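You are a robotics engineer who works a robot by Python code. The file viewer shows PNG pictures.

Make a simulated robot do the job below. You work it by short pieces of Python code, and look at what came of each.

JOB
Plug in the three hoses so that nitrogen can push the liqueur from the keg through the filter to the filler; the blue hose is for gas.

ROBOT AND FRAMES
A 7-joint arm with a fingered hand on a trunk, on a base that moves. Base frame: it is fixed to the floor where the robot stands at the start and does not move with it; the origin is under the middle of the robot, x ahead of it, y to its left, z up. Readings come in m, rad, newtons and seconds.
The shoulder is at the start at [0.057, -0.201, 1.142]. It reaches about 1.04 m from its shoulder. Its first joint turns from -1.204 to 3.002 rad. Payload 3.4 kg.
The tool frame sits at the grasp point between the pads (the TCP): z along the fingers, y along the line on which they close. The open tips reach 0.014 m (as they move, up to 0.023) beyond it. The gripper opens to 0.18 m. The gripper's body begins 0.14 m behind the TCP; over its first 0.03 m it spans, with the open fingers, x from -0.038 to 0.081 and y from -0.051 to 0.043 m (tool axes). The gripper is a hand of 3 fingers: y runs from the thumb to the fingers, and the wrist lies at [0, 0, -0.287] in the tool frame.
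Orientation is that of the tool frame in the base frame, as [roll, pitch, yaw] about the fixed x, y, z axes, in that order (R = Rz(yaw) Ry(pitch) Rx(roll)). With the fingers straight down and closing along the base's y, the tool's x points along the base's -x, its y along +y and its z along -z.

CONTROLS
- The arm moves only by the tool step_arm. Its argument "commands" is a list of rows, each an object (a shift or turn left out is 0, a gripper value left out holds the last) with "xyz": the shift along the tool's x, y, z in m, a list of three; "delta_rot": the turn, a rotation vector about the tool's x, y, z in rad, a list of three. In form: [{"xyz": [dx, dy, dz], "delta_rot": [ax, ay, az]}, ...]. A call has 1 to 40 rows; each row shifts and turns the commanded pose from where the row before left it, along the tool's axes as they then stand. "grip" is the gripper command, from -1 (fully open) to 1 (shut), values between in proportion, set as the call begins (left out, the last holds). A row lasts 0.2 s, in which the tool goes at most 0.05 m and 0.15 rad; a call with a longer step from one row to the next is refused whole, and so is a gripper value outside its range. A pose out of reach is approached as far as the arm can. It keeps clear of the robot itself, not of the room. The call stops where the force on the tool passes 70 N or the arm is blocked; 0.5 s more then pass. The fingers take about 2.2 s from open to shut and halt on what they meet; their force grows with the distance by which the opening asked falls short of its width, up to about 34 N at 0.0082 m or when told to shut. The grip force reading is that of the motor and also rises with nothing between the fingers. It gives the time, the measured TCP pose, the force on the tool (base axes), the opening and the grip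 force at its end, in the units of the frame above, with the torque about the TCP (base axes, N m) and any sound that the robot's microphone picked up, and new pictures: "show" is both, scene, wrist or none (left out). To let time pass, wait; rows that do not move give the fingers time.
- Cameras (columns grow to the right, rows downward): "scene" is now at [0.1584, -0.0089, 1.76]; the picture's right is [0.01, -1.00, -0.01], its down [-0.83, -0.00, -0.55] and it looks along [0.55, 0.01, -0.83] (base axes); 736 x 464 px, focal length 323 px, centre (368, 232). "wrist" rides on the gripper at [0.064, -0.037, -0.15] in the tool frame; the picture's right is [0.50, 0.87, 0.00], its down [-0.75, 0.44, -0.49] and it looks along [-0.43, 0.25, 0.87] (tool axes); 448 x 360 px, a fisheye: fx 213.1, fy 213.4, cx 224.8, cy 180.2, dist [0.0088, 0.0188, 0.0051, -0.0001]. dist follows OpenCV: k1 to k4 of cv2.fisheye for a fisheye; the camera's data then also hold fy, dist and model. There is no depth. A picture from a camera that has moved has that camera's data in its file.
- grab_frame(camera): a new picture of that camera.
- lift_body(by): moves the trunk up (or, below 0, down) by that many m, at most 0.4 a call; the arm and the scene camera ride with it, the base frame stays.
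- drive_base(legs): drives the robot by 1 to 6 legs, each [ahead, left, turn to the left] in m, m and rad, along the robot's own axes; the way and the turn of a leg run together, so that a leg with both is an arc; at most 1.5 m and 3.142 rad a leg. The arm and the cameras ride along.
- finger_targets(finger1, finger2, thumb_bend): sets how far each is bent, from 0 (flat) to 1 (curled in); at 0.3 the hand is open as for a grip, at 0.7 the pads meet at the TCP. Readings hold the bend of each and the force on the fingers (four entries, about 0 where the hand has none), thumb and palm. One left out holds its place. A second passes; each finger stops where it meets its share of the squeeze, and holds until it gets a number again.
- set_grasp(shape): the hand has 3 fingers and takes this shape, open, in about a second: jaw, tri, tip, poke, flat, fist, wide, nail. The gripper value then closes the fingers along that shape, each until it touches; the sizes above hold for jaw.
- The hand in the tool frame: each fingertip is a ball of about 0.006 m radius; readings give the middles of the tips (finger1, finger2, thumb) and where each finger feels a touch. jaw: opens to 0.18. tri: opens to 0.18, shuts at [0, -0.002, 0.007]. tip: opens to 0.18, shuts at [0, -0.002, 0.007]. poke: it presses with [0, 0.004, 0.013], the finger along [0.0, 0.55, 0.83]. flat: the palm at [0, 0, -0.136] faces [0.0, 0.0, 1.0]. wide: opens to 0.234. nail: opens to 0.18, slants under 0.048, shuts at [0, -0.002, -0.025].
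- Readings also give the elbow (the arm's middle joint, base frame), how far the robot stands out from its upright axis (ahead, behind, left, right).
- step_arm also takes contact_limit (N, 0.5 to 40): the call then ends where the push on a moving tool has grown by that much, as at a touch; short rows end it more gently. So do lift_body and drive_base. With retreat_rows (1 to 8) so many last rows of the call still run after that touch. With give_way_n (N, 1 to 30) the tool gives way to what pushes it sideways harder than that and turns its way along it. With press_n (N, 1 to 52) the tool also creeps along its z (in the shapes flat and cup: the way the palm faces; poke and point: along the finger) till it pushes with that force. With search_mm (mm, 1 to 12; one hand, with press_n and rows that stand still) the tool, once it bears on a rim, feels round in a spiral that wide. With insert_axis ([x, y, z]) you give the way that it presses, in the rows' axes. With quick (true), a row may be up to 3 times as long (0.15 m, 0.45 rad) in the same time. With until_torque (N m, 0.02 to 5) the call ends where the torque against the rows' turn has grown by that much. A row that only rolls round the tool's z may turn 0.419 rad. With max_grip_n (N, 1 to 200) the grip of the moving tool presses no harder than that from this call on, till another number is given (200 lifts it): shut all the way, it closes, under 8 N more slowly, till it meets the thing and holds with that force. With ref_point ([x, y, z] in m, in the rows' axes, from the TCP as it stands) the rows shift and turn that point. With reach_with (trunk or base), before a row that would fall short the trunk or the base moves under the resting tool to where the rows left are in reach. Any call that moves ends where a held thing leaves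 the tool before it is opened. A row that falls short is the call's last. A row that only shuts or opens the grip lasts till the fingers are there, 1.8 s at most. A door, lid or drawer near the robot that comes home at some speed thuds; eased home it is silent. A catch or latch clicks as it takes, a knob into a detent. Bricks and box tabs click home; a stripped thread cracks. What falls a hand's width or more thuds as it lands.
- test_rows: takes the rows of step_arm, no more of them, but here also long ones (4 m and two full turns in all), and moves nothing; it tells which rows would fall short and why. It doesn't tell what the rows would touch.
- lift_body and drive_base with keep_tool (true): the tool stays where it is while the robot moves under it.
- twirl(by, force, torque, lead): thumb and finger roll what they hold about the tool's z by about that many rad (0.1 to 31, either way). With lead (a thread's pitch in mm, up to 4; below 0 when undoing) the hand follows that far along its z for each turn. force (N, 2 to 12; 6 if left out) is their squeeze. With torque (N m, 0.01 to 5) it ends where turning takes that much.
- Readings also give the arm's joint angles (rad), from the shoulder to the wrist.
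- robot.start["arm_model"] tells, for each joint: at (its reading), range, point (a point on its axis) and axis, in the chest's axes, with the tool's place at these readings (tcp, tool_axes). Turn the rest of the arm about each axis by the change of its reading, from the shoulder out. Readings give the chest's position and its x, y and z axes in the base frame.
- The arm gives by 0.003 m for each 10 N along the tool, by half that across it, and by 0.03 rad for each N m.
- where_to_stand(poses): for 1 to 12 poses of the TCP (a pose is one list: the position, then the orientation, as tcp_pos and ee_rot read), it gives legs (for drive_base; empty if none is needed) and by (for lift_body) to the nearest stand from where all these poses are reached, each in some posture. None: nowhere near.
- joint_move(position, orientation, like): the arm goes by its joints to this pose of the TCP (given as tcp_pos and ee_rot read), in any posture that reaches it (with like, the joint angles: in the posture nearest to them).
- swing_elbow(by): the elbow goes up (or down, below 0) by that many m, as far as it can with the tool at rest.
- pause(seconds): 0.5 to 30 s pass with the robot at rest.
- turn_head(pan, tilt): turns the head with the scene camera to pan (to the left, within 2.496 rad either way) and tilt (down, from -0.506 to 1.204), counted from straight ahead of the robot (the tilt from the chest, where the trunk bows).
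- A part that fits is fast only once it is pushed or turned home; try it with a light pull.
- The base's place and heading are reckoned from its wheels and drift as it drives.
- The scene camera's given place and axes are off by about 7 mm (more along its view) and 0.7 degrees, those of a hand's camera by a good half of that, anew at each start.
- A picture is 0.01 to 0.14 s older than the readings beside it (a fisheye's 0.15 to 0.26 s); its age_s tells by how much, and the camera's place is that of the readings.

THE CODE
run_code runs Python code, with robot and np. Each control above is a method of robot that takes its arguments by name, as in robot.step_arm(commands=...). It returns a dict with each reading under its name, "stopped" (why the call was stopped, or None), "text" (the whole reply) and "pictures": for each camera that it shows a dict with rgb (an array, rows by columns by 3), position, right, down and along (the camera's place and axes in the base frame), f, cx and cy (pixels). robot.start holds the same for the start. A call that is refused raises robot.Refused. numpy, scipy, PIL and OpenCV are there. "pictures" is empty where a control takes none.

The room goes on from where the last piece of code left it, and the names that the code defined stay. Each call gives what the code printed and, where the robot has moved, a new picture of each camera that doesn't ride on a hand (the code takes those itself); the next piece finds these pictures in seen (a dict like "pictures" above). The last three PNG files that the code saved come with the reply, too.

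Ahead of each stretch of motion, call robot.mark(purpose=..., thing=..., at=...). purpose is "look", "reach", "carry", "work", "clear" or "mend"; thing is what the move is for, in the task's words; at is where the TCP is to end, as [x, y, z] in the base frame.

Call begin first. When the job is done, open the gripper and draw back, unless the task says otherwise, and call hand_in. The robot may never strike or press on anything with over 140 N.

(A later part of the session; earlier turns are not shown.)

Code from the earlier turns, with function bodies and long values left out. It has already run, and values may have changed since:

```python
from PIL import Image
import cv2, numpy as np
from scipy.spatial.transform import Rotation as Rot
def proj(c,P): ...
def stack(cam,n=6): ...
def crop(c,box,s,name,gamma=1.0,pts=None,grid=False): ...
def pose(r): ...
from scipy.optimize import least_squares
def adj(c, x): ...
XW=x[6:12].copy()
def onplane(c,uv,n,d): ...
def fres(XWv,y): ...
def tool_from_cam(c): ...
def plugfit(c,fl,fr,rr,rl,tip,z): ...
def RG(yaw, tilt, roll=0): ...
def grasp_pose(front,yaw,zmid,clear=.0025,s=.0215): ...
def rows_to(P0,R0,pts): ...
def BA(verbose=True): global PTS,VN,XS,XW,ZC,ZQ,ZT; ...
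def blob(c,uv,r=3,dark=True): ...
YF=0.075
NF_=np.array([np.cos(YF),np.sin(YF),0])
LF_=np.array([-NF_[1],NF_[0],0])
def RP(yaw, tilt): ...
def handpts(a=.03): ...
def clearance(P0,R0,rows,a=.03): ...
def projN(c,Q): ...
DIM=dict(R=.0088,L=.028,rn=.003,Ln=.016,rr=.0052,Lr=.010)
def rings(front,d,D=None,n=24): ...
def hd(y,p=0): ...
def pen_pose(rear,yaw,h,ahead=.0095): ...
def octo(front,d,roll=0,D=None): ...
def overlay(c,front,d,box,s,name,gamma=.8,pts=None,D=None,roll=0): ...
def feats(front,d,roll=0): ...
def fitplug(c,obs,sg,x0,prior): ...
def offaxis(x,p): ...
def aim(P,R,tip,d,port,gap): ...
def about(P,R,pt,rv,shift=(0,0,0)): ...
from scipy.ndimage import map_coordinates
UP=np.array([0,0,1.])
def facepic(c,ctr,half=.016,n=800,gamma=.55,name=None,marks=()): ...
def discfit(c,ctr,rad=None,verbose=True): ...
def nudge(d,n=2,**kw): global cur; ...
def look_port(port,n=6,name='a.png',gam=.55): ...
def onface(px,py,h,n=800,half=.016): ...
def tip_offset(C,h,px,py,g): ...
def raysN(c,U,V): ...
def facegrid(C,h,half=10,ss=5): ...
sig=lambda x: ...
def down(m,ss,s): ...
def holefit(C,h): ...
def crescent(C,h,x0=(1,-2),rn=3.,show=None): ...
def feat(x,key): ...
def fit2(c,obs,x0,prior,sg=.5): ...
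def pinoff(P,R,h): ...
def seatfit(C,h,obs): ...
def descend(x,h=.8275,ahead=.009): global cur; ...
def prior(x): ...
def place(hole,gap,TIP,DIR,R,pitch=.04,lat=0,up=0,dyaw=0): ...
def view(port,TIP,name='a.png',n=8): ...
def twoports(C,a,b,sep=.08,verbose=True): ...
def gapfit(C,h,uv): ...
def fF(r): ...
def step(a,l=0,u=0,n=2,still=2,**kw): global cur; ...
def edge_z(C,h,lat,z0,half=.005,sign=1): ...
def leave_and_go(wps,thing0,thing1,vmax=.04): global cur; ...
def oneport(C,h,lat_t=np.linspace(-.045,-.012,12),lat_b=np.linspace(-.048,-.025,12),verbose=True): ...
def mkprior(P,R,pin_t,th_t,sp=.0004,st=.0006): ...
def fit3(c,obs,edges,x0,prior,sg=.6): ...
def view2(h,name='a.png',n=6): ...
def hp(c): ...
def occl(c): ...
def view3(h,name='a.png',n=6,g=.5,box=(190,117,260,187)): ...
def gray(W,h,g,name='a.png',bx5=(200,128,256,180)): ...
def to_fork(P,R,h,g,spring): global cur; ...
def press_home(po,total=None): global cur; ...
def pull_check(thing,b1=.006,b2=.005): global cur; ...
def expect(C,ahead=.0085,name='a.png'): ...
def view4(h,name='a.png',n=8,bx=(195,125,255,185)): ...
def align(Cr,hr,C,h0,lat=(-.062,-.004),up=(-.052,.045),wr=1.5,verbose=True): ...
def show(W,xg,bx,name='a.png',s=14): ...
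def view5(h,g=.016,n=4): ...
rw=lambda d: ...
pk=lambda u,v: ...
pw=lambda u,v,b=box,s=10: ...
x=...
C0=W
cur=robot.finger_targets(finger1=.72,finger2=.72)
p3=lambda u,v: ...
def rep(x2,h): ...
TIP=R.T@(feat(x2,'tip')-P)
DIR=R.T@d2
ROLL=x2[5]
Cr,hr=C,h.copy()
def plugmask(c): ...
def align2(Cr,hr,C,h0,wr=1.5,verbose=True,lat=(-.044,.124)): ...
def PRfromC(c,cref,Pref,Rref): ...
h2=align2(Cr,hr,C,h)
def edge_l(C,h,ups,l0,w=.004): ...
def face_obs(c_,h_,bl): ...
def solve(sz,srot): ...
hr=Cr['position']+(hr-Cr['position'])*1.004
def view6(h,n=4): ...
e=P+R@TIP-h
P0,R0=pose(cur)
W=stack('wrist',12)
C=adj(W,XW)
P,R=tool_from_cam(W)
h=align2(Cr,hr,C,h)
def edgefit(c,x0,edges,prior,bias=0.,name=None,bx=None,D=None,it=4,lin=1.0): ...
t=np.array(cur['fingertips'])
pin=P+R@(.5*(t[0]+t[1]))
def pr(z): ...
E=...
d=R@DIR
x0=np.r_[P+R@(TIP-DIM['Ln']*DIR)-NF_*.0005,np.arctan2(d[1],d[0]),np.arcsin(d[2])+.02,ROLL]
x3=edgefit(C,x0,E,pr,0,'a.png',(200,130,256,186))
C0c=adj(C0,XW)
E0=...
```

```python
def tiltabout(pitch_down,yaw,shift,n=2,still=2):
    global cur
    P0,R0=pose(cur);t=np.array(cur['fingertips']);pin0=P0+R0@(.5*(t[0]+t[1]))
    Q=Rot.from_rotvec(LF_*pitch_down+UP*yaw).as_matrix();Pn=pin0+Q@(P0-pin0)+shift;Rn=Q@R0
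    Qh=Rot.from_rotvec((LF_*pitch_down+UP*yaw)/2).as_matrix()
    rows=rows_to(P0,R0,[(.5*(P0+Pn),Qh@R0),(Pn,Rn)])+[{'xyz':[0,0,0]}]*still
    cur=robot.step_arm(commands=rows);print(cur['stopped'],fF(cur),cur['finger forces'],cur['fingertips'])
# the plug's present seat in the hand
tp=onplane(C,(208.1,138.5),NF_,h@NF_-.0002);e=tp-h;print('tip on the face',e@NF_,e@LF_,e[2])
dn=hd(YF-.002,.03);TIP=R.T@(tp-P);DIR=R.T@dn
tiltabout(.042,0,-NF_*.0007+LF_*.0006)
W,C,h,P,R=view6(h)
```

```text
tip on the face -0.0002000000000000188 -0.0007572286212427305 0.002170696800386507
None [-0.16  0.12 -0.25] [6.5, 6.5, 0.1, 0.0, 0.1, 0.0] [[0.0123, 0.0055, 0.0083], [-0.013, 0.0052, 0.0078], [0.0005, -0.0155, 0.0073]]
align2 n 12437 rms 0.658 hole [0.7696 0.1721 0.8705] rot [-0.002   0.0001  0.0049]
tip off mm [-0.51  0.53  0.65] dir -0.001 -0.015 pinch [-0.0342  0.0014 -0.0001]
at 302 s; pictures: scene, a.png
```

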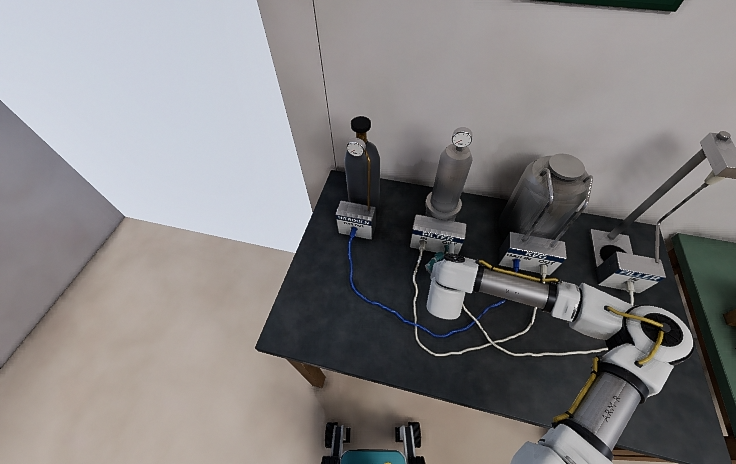

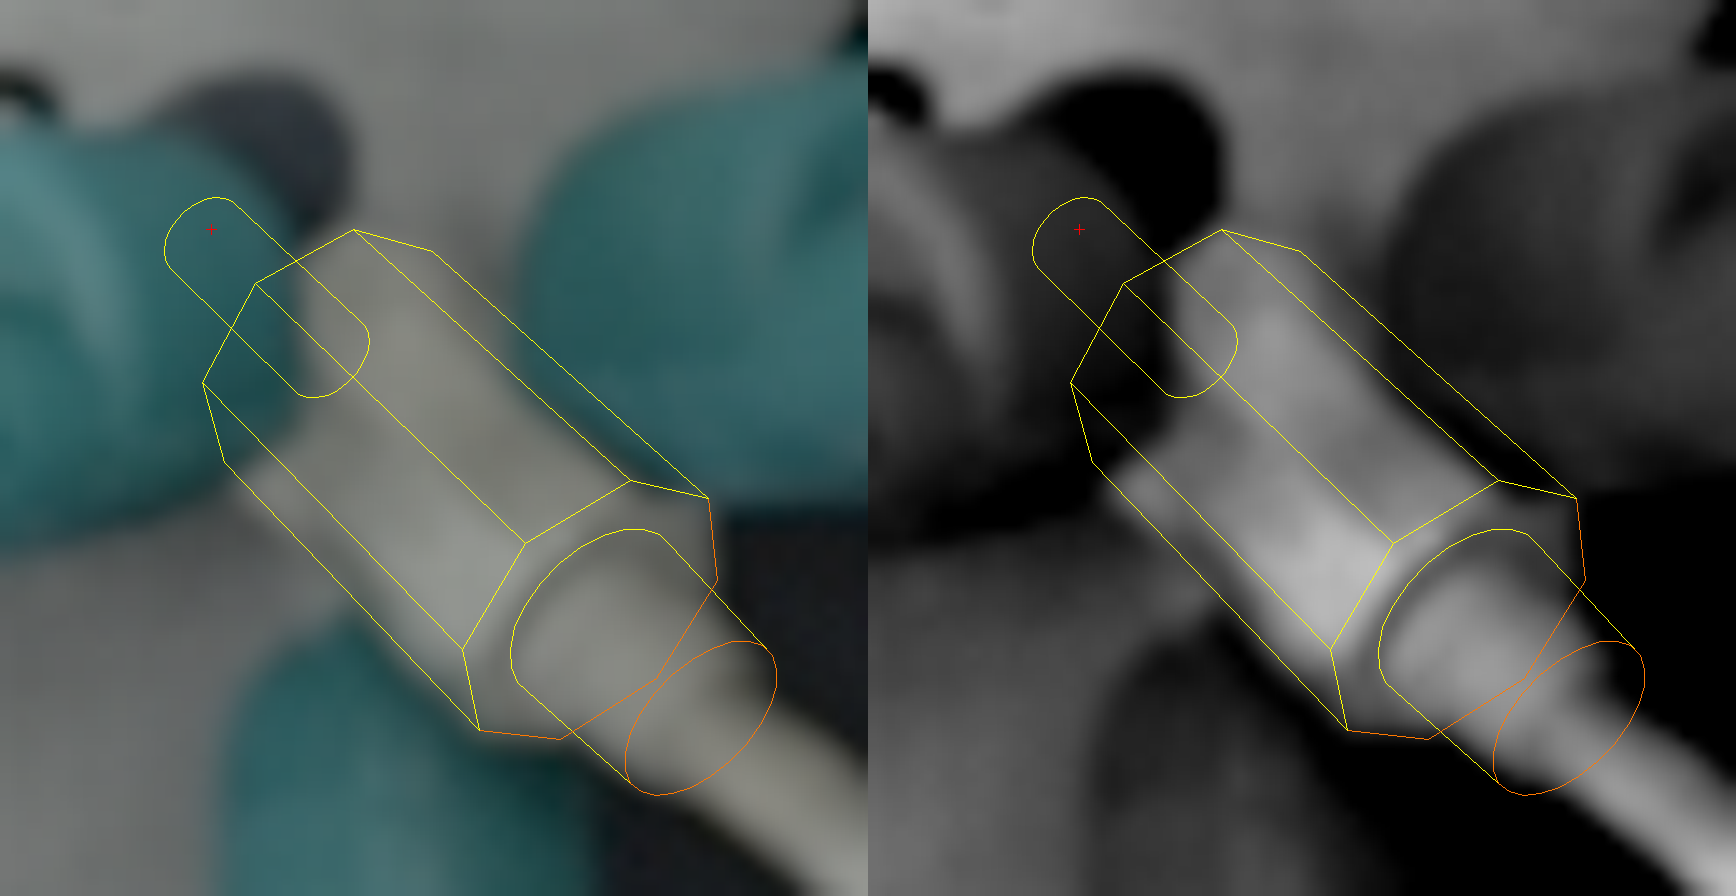

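```python
Rc=pose(cur)[1];rw=lambda d:{'xyz':[float(v) for v in Rc.T@d]}
cur=robot.step_arm(commands=[rw(-LF_*.0008-UP*.0002),rw(0*UP),rw(NF_*.001),rw(NF_*.001),rw(NF_*.001),rw(0*UP),rw(0*UP)]);print(cur['stopped'],fF(cur),cur['finger forces'],cur['fingertips'])
W,C,h,P,R=view6(h)
```

```text
None [-2.94 -0.09 -0.26] [6.9, 6.6, 0.0, 0.1, 0.2, 0.0] [[0.0123, 0.0055, 0.0083], [-0.013, 0.0052, 0.0078], [0.0005, -0.0155, 0.0073]]
align2 n 12593 rms 0.685 hole [0.7697 0.1726 0.8695] rot [-0.0017  0.0001  0.0051]
tip off mm [ 0.31 -0.21 -0.51] dir -0.001 -0.019 pinch [-0.0334  0.0007 -0.0012]
at 303 s; pictures: scene, a.png
```

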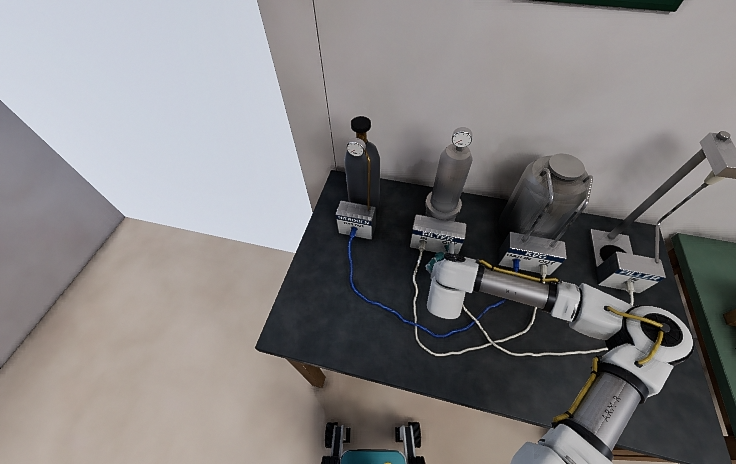

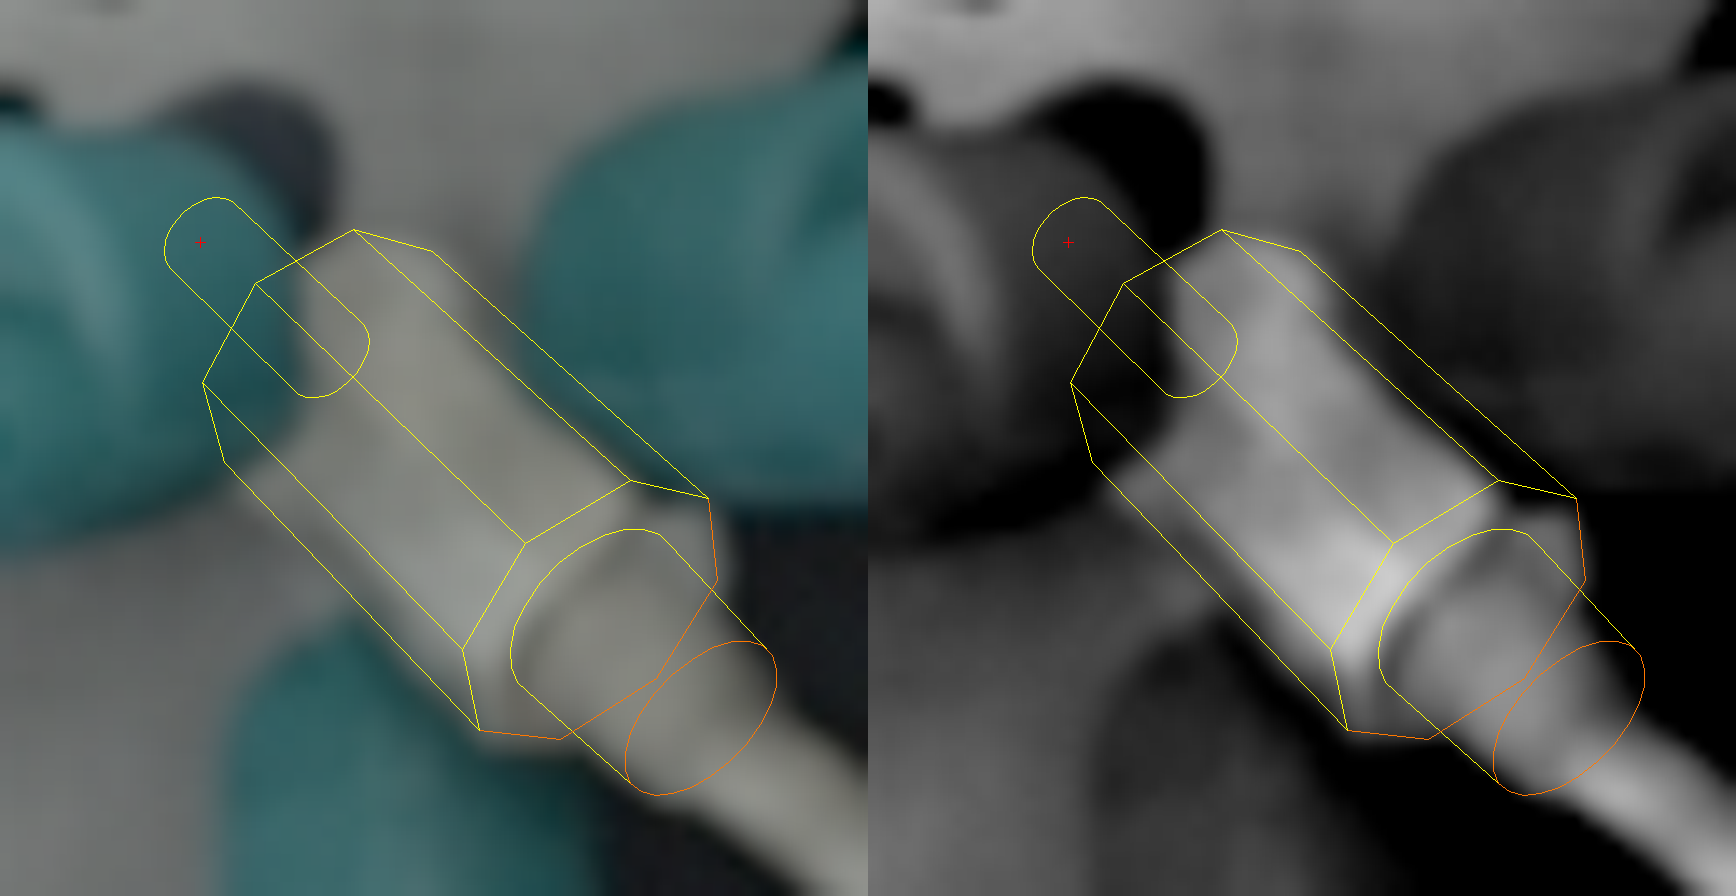

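```python
Rc=pose(cur)[1];rw=lambda d:{'xyz':[float(v) for v in Rc.T@d]}
cur=robot.step_arm(commands=[rw(-NF_*.002),rw(UP*.0008),rw(0*UP),rw(0*UP)]);print(cur['stopped'],fF(cur),cur['finger forces'],cur['fingertips'])
W,C,h,P,R=view6(h,8)
```

```text
None [-1.83  0.01 -0.17] [6.8, 6.5, 0.0, 0.0, 0.1, 0.0] [[0.0123, 0.0055, 0.0083], [-0.013, 0.0052, 0.0078], [0.0005, -0.0155, 0.0073]]
align2 n 11882 rms 0.656 hole [0.7686 0.1709 0.8712] rot [-0.0016  0.0004  0.0042]
tip off mm [-0.07 -0.26  0.06] dir -0.002 -0.018 pinch [-0.0337  0.0007 -0.0006]
at 304 s; pictures: scene, a.png
```

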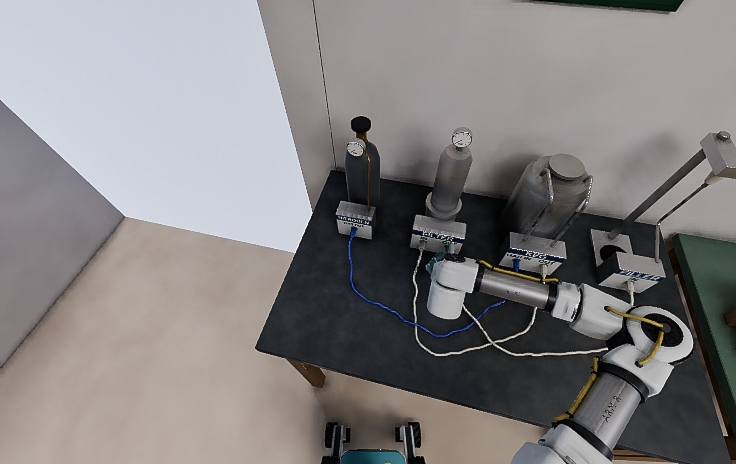

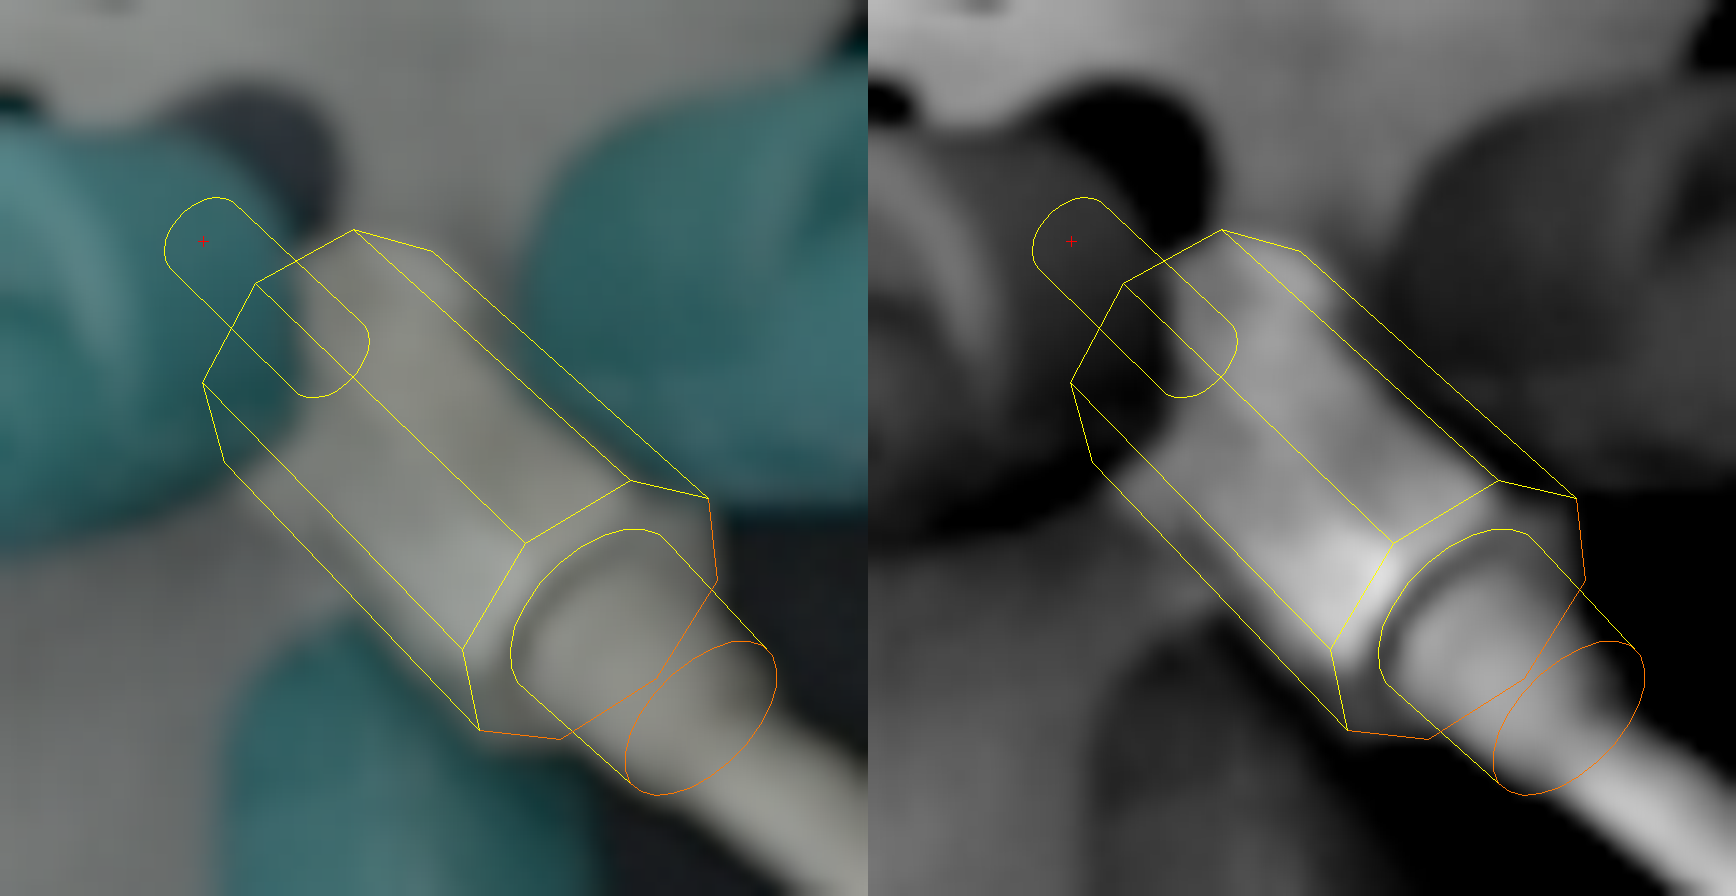

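```python
Rc=pose(cur)[1];rw=lambda d:{'xyz':[float(v) for v in Rc.T@d]}
cur=robot.step_arm(commands=[rw(-NF_*.0018),rw(0*UP),rw(UP*.001),rw(0*UP),rw(0*UP)]);print(cur['stopped'],fF(cur),cur['finger forces'],cur['fingertips'])
Cb,hb_=C,h.copy()
W,C,h,P,R=view6(h,8)
```

```text
None [ 0.61  0.04 -0.26] [6.5, 6.6, 0.0, 0.1, 0.1, 0.1] [[0.0123, 0.0055, 0.0083], [-0.013, 0.0052, 0.0078], [0.0005, -0.0155, 0.0073]]
align2 n 12741 rms 0.668 hole [0.7692 0.1722 0.8705] rot [-0.0025 -0.0004  0.0051]
tip off mm [-2.18 -0.68  1.26] dir -0.001 -0.016 pinch [-0.0358  0.0002  0.0005]
at 305 s; pictures: scene, a.png
```

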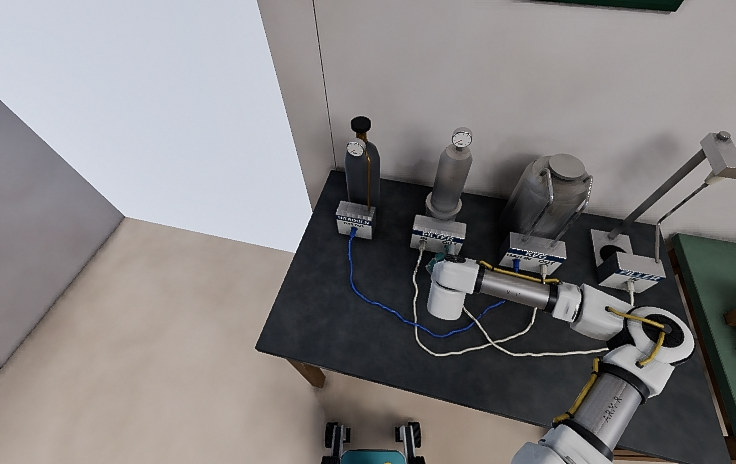

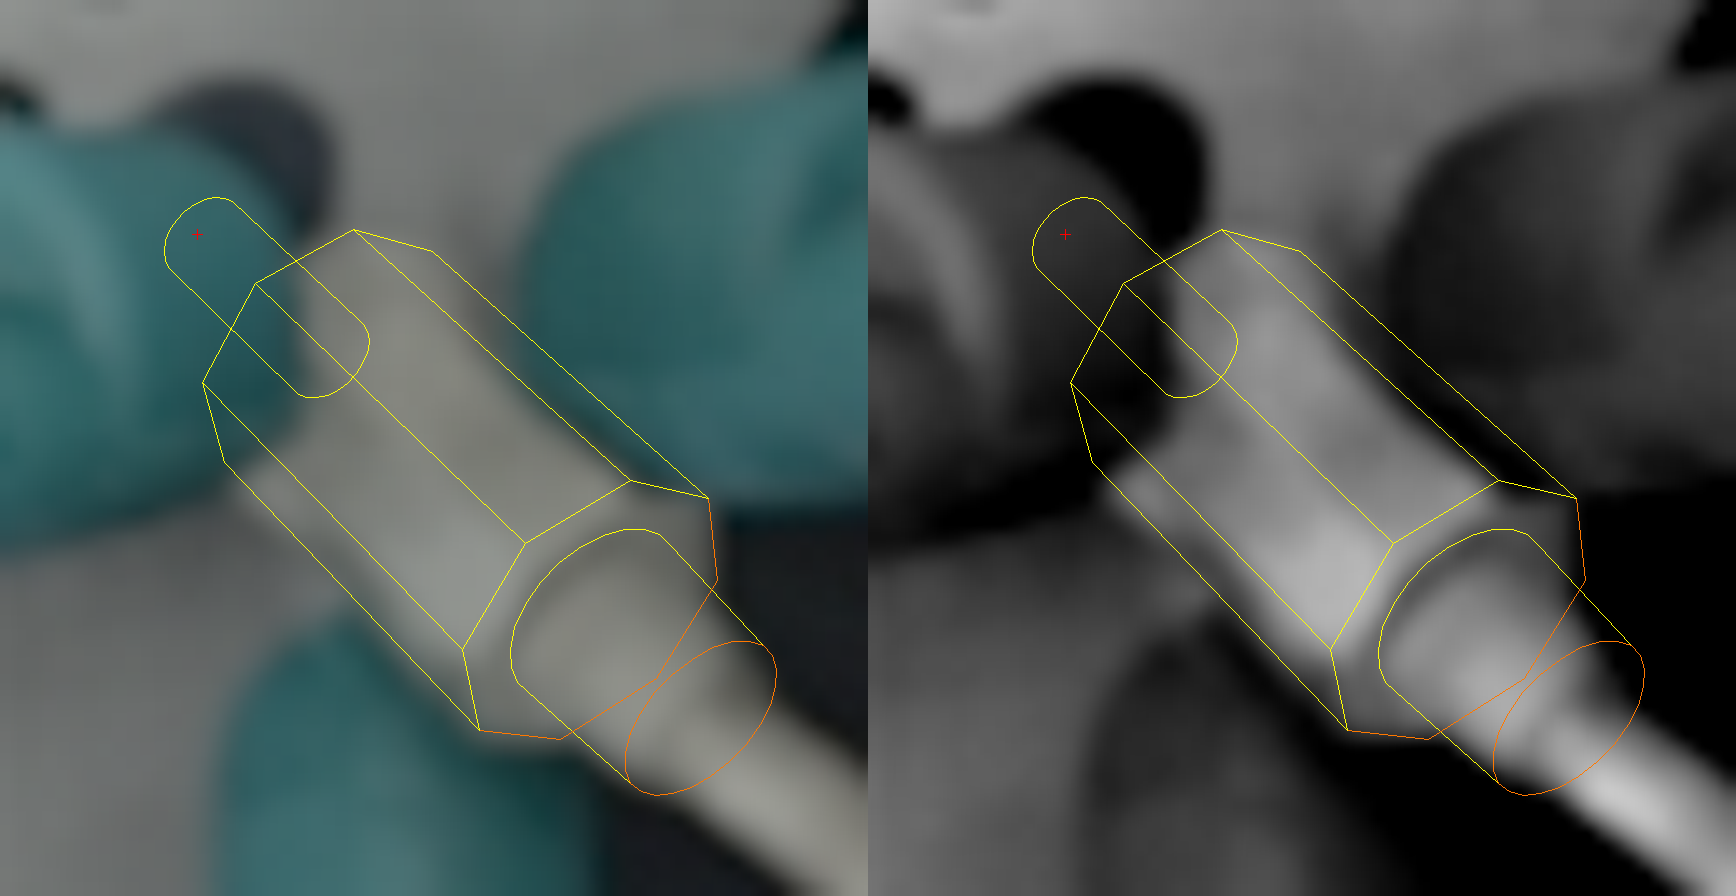

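```python
step(.0045,-.0001,-.0001,n=4,still=2)
W,C,h,P,R=view6(h,6)
```

```text
None F [-4.09  0.38 -0.18] fing [6.9, 7.2, 0.0, 0.0, 0.1, 0.1] heard None
align2 n 11912 rms 0.662 hole [0.7694 0.172  0.8695] rot [-0.0017  0.0004  0.0044]
tip off mm [ 0.25 -1.12  0.96] dir -0.001 -0.02 pinch [-0.0334 -0.0002  0.0004]
at 307 s; pictures: scene, a.png
```

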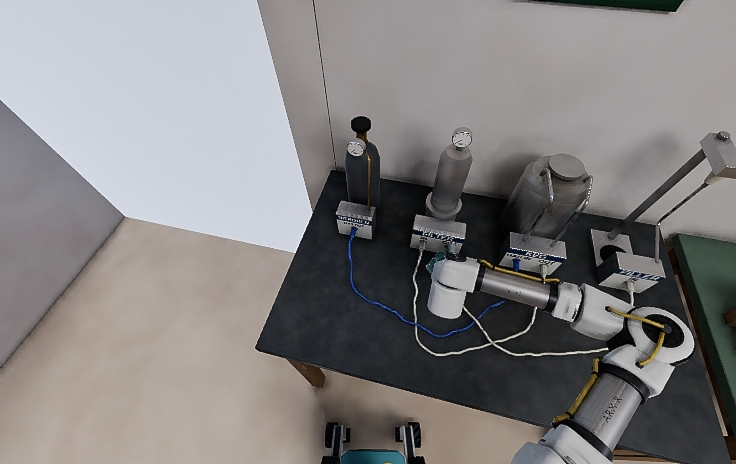

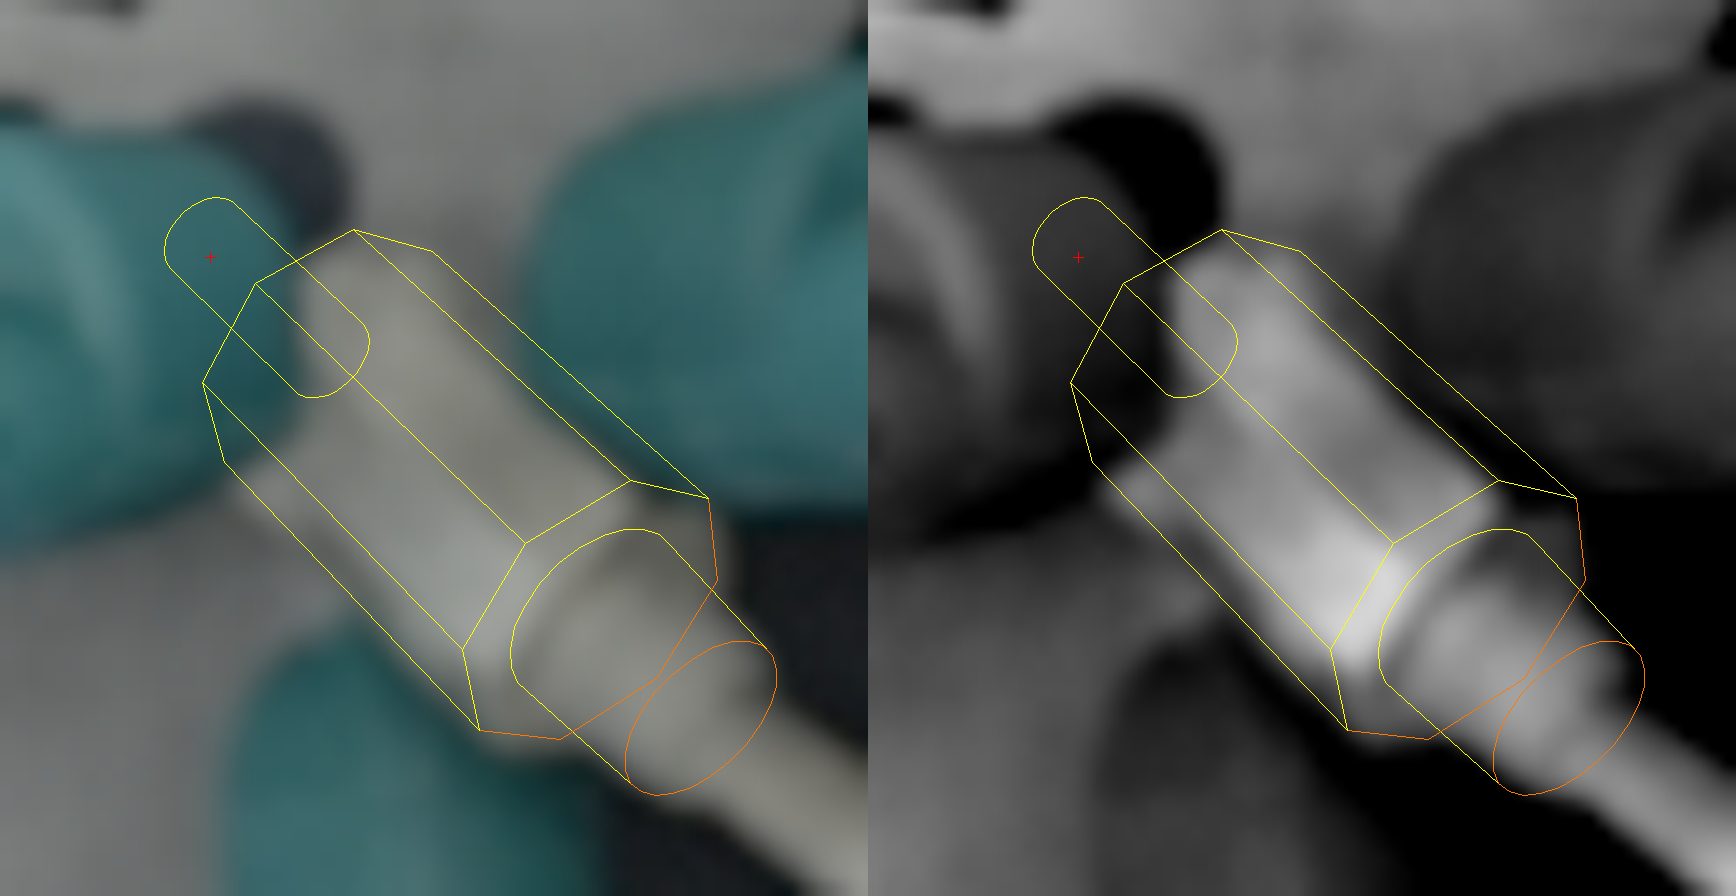

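```python
P0,R0=pose(cur)
robot.mark(purpose='look',thing='nipple of the plug and the hole of filter OUT',at=[float(a) for a in P0])
cur=robot.finger_targets(thumb_bend=.6);print(fF(cur),cur['finger forces'],cur['fingertips'])
W,C,h,P,R=view6(h,10)
e=P+R@np.array(cur['fingertips'][2])-h;print('thumb',e@NF_,e@LF_,e[2])
Image.fromarray(np.hstack([facepic(C,h,n=800,gamma=.45),facepic(Cr,hr,n=800,gamma=.45)])).save('b.png')
crop(C,(196,126,228,158),28,'c.png',.45,pts=[proj(C,h)])
```

```text
[-4.42  0.53 -0.28] [7.0, 7.3, 0.0, 0.0, 0.0, 0.0] [[0.0123, 0.0055, 0.0083], [-0.013, 0.0052, 0.0078], [0.0004, -0.029, 0.0078]]
align2 n 10923 rms 0.648 hole [0.7692 0.1719 0.8694] rot [-0.002  -0.      0.0037]
tip off mm [ 0.52 -1.2   1.05] dir -0.001 -0.02 pinch [-0.0331 -0.0003  0.0004]
thumb -0.011832353416773718 -0.002481852399309443 0.027312617080628265
at 308 s; pictures: scene, a.png, b.png, c.png
```

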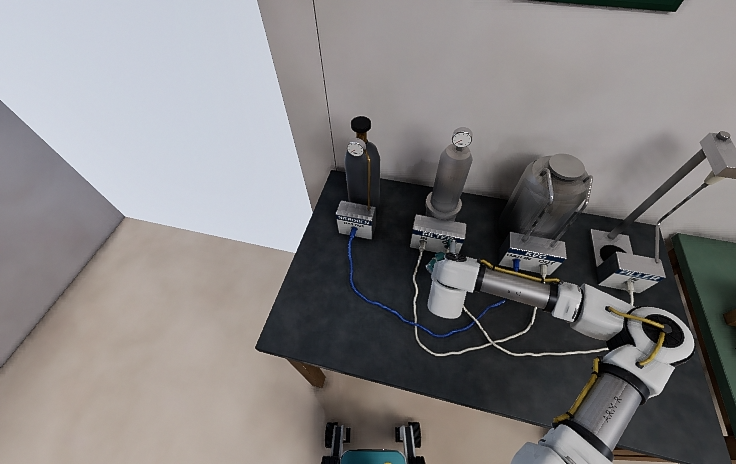

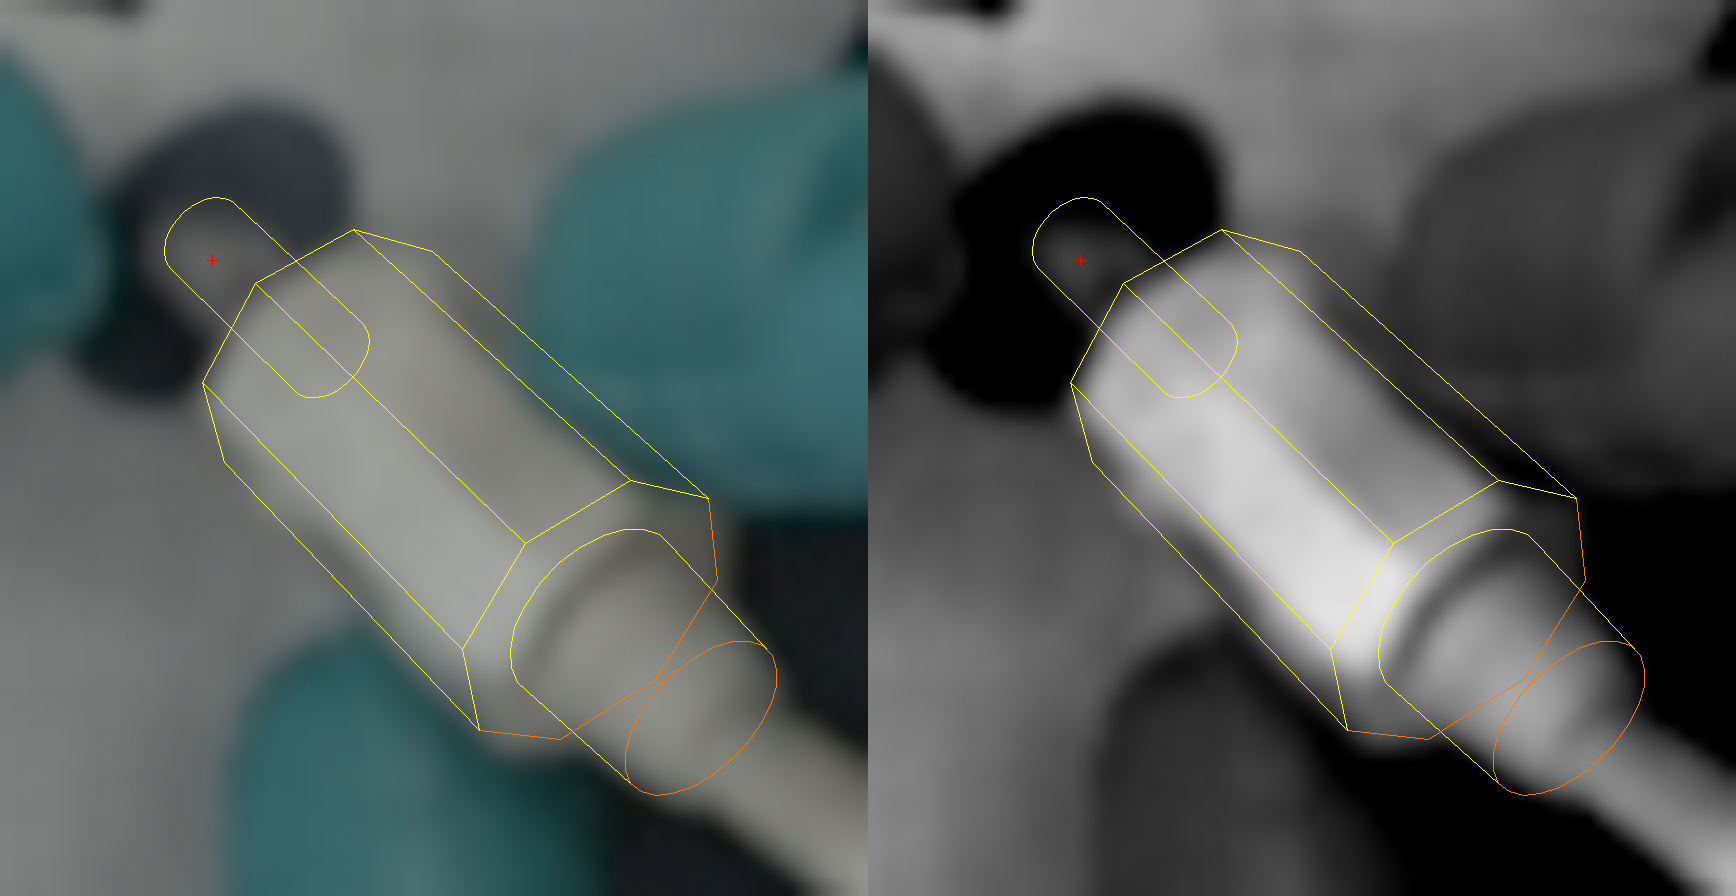

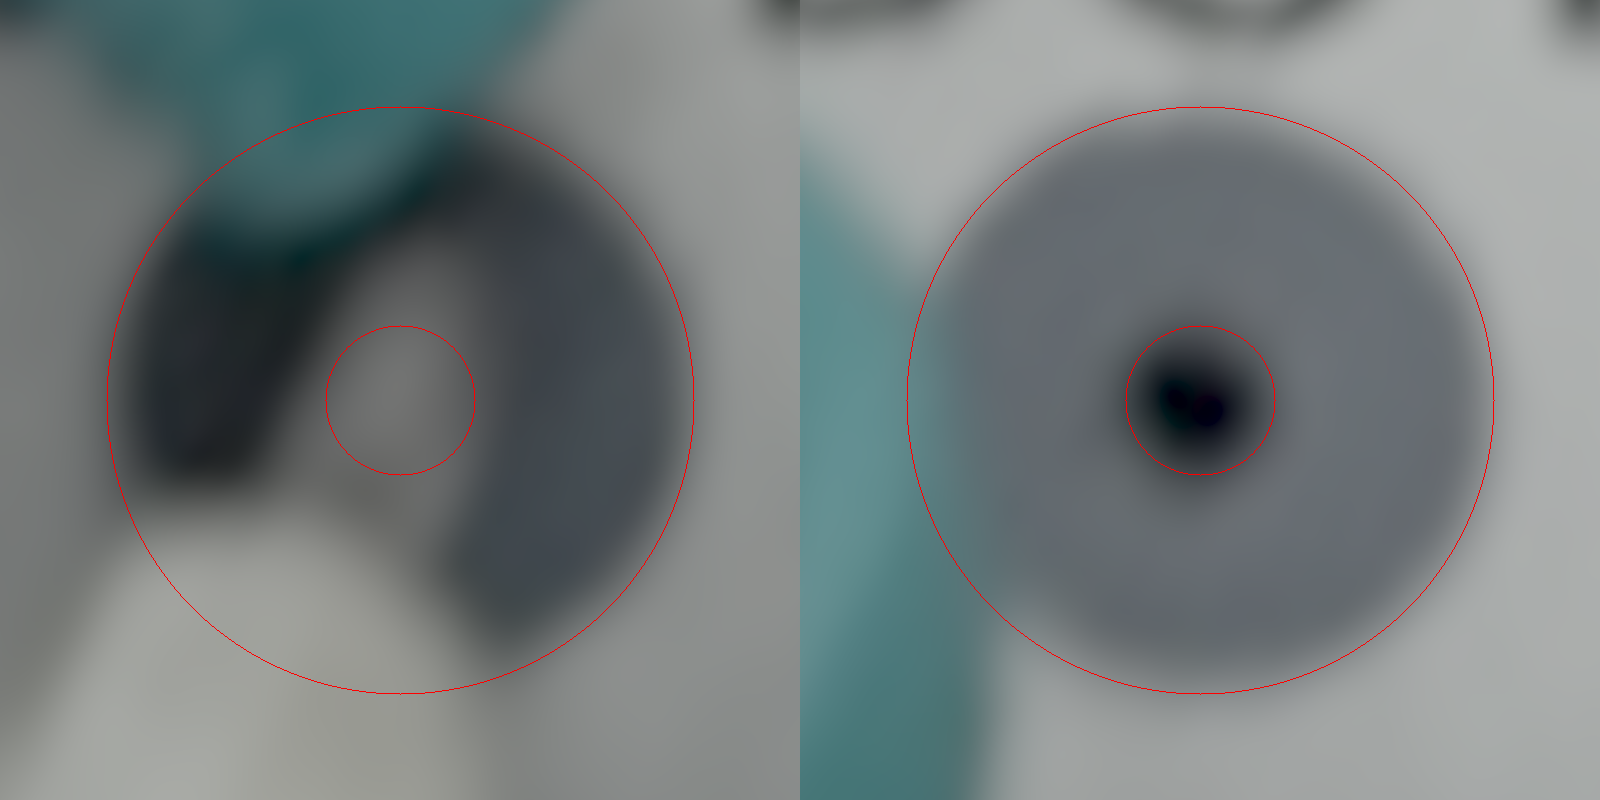

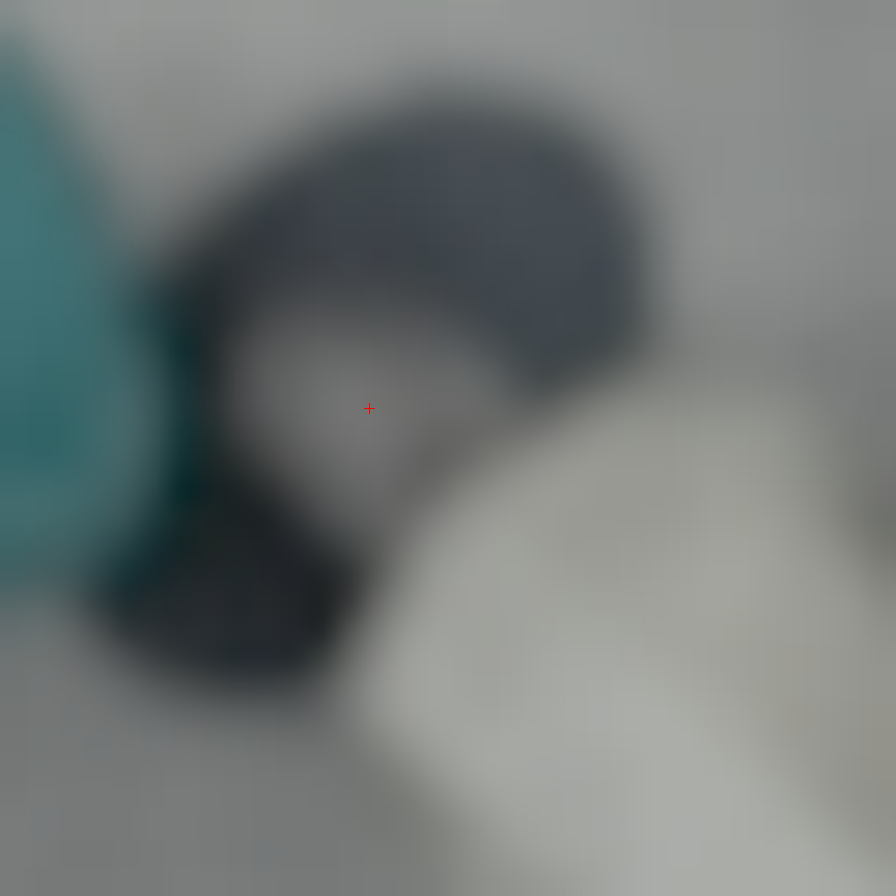

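```python
P0,R0=pose(cur)
robot.mark(purpose='work',thing='line the plug up with the hole of filter OUT',at=[float(a) for a in P0-NF_*.002])
t=np.array(cur['fingertips']);pin0=P0+R0@(.5*(t[0]+t[1]))
def rotp(a,shift):
    Q=Rot.from_rotvec(LF_*a).as_matrix();return pin0+Q@(P0-pin0)+shift,Q@R0
rows=rows_to(P0,R0,[rotp(0,-NF_*.004),rotp(0,-NF_*.004),rotp(.04,-NF_*.004+LF_*.0002),rotp(.078,-NF_*.004+LF_*.0004)])+[{'xyz':[0,0,0]}]*2
cur=robot.step_arm(commands=rows);print(cur['stopped'],fF(cur),cur['finger forces'],cur['fingertips'])
Wh,Ch,hh_,Ph_,Rh_=W,C,h.copy(),P,R
W,C,h,P,R=view6(h,10)
e=P+R@np.array(cur['fingertips'][2])-h;print('thumb',e@NF_,e@LF_,e[2])
Image.fromarray(np.hstack([facepic(C,h,n=800,gamma=.45),facepic(Ch,hh_,n=800,gamma=.45)])).save('b.png')
```

```text
None [-0.08  0.3  -0.41] [6.4, 6.3, 0.1, 0.0, 0.0, 0.0] [[0.0123, 0.0055, 0.0083], [-0.013, 0.0052, 0.0078], [0.0004, -0.029, 0.0078]]
align2 n 12042 rms 0.716 hole [0.7677 0.1727 0.8694] rot [-0.0015 -0.0004  0.0045]
tip off mm [-1.1  -0.47 -0.79] dir -0.001 -0.094 pinch [-0.0347  0.0004  0.0011]
thumb -0.011464777120309607 -0.0017027017294353036 0.02632068584172309
at 309 s; pictures: scene, a.png, b.png
```

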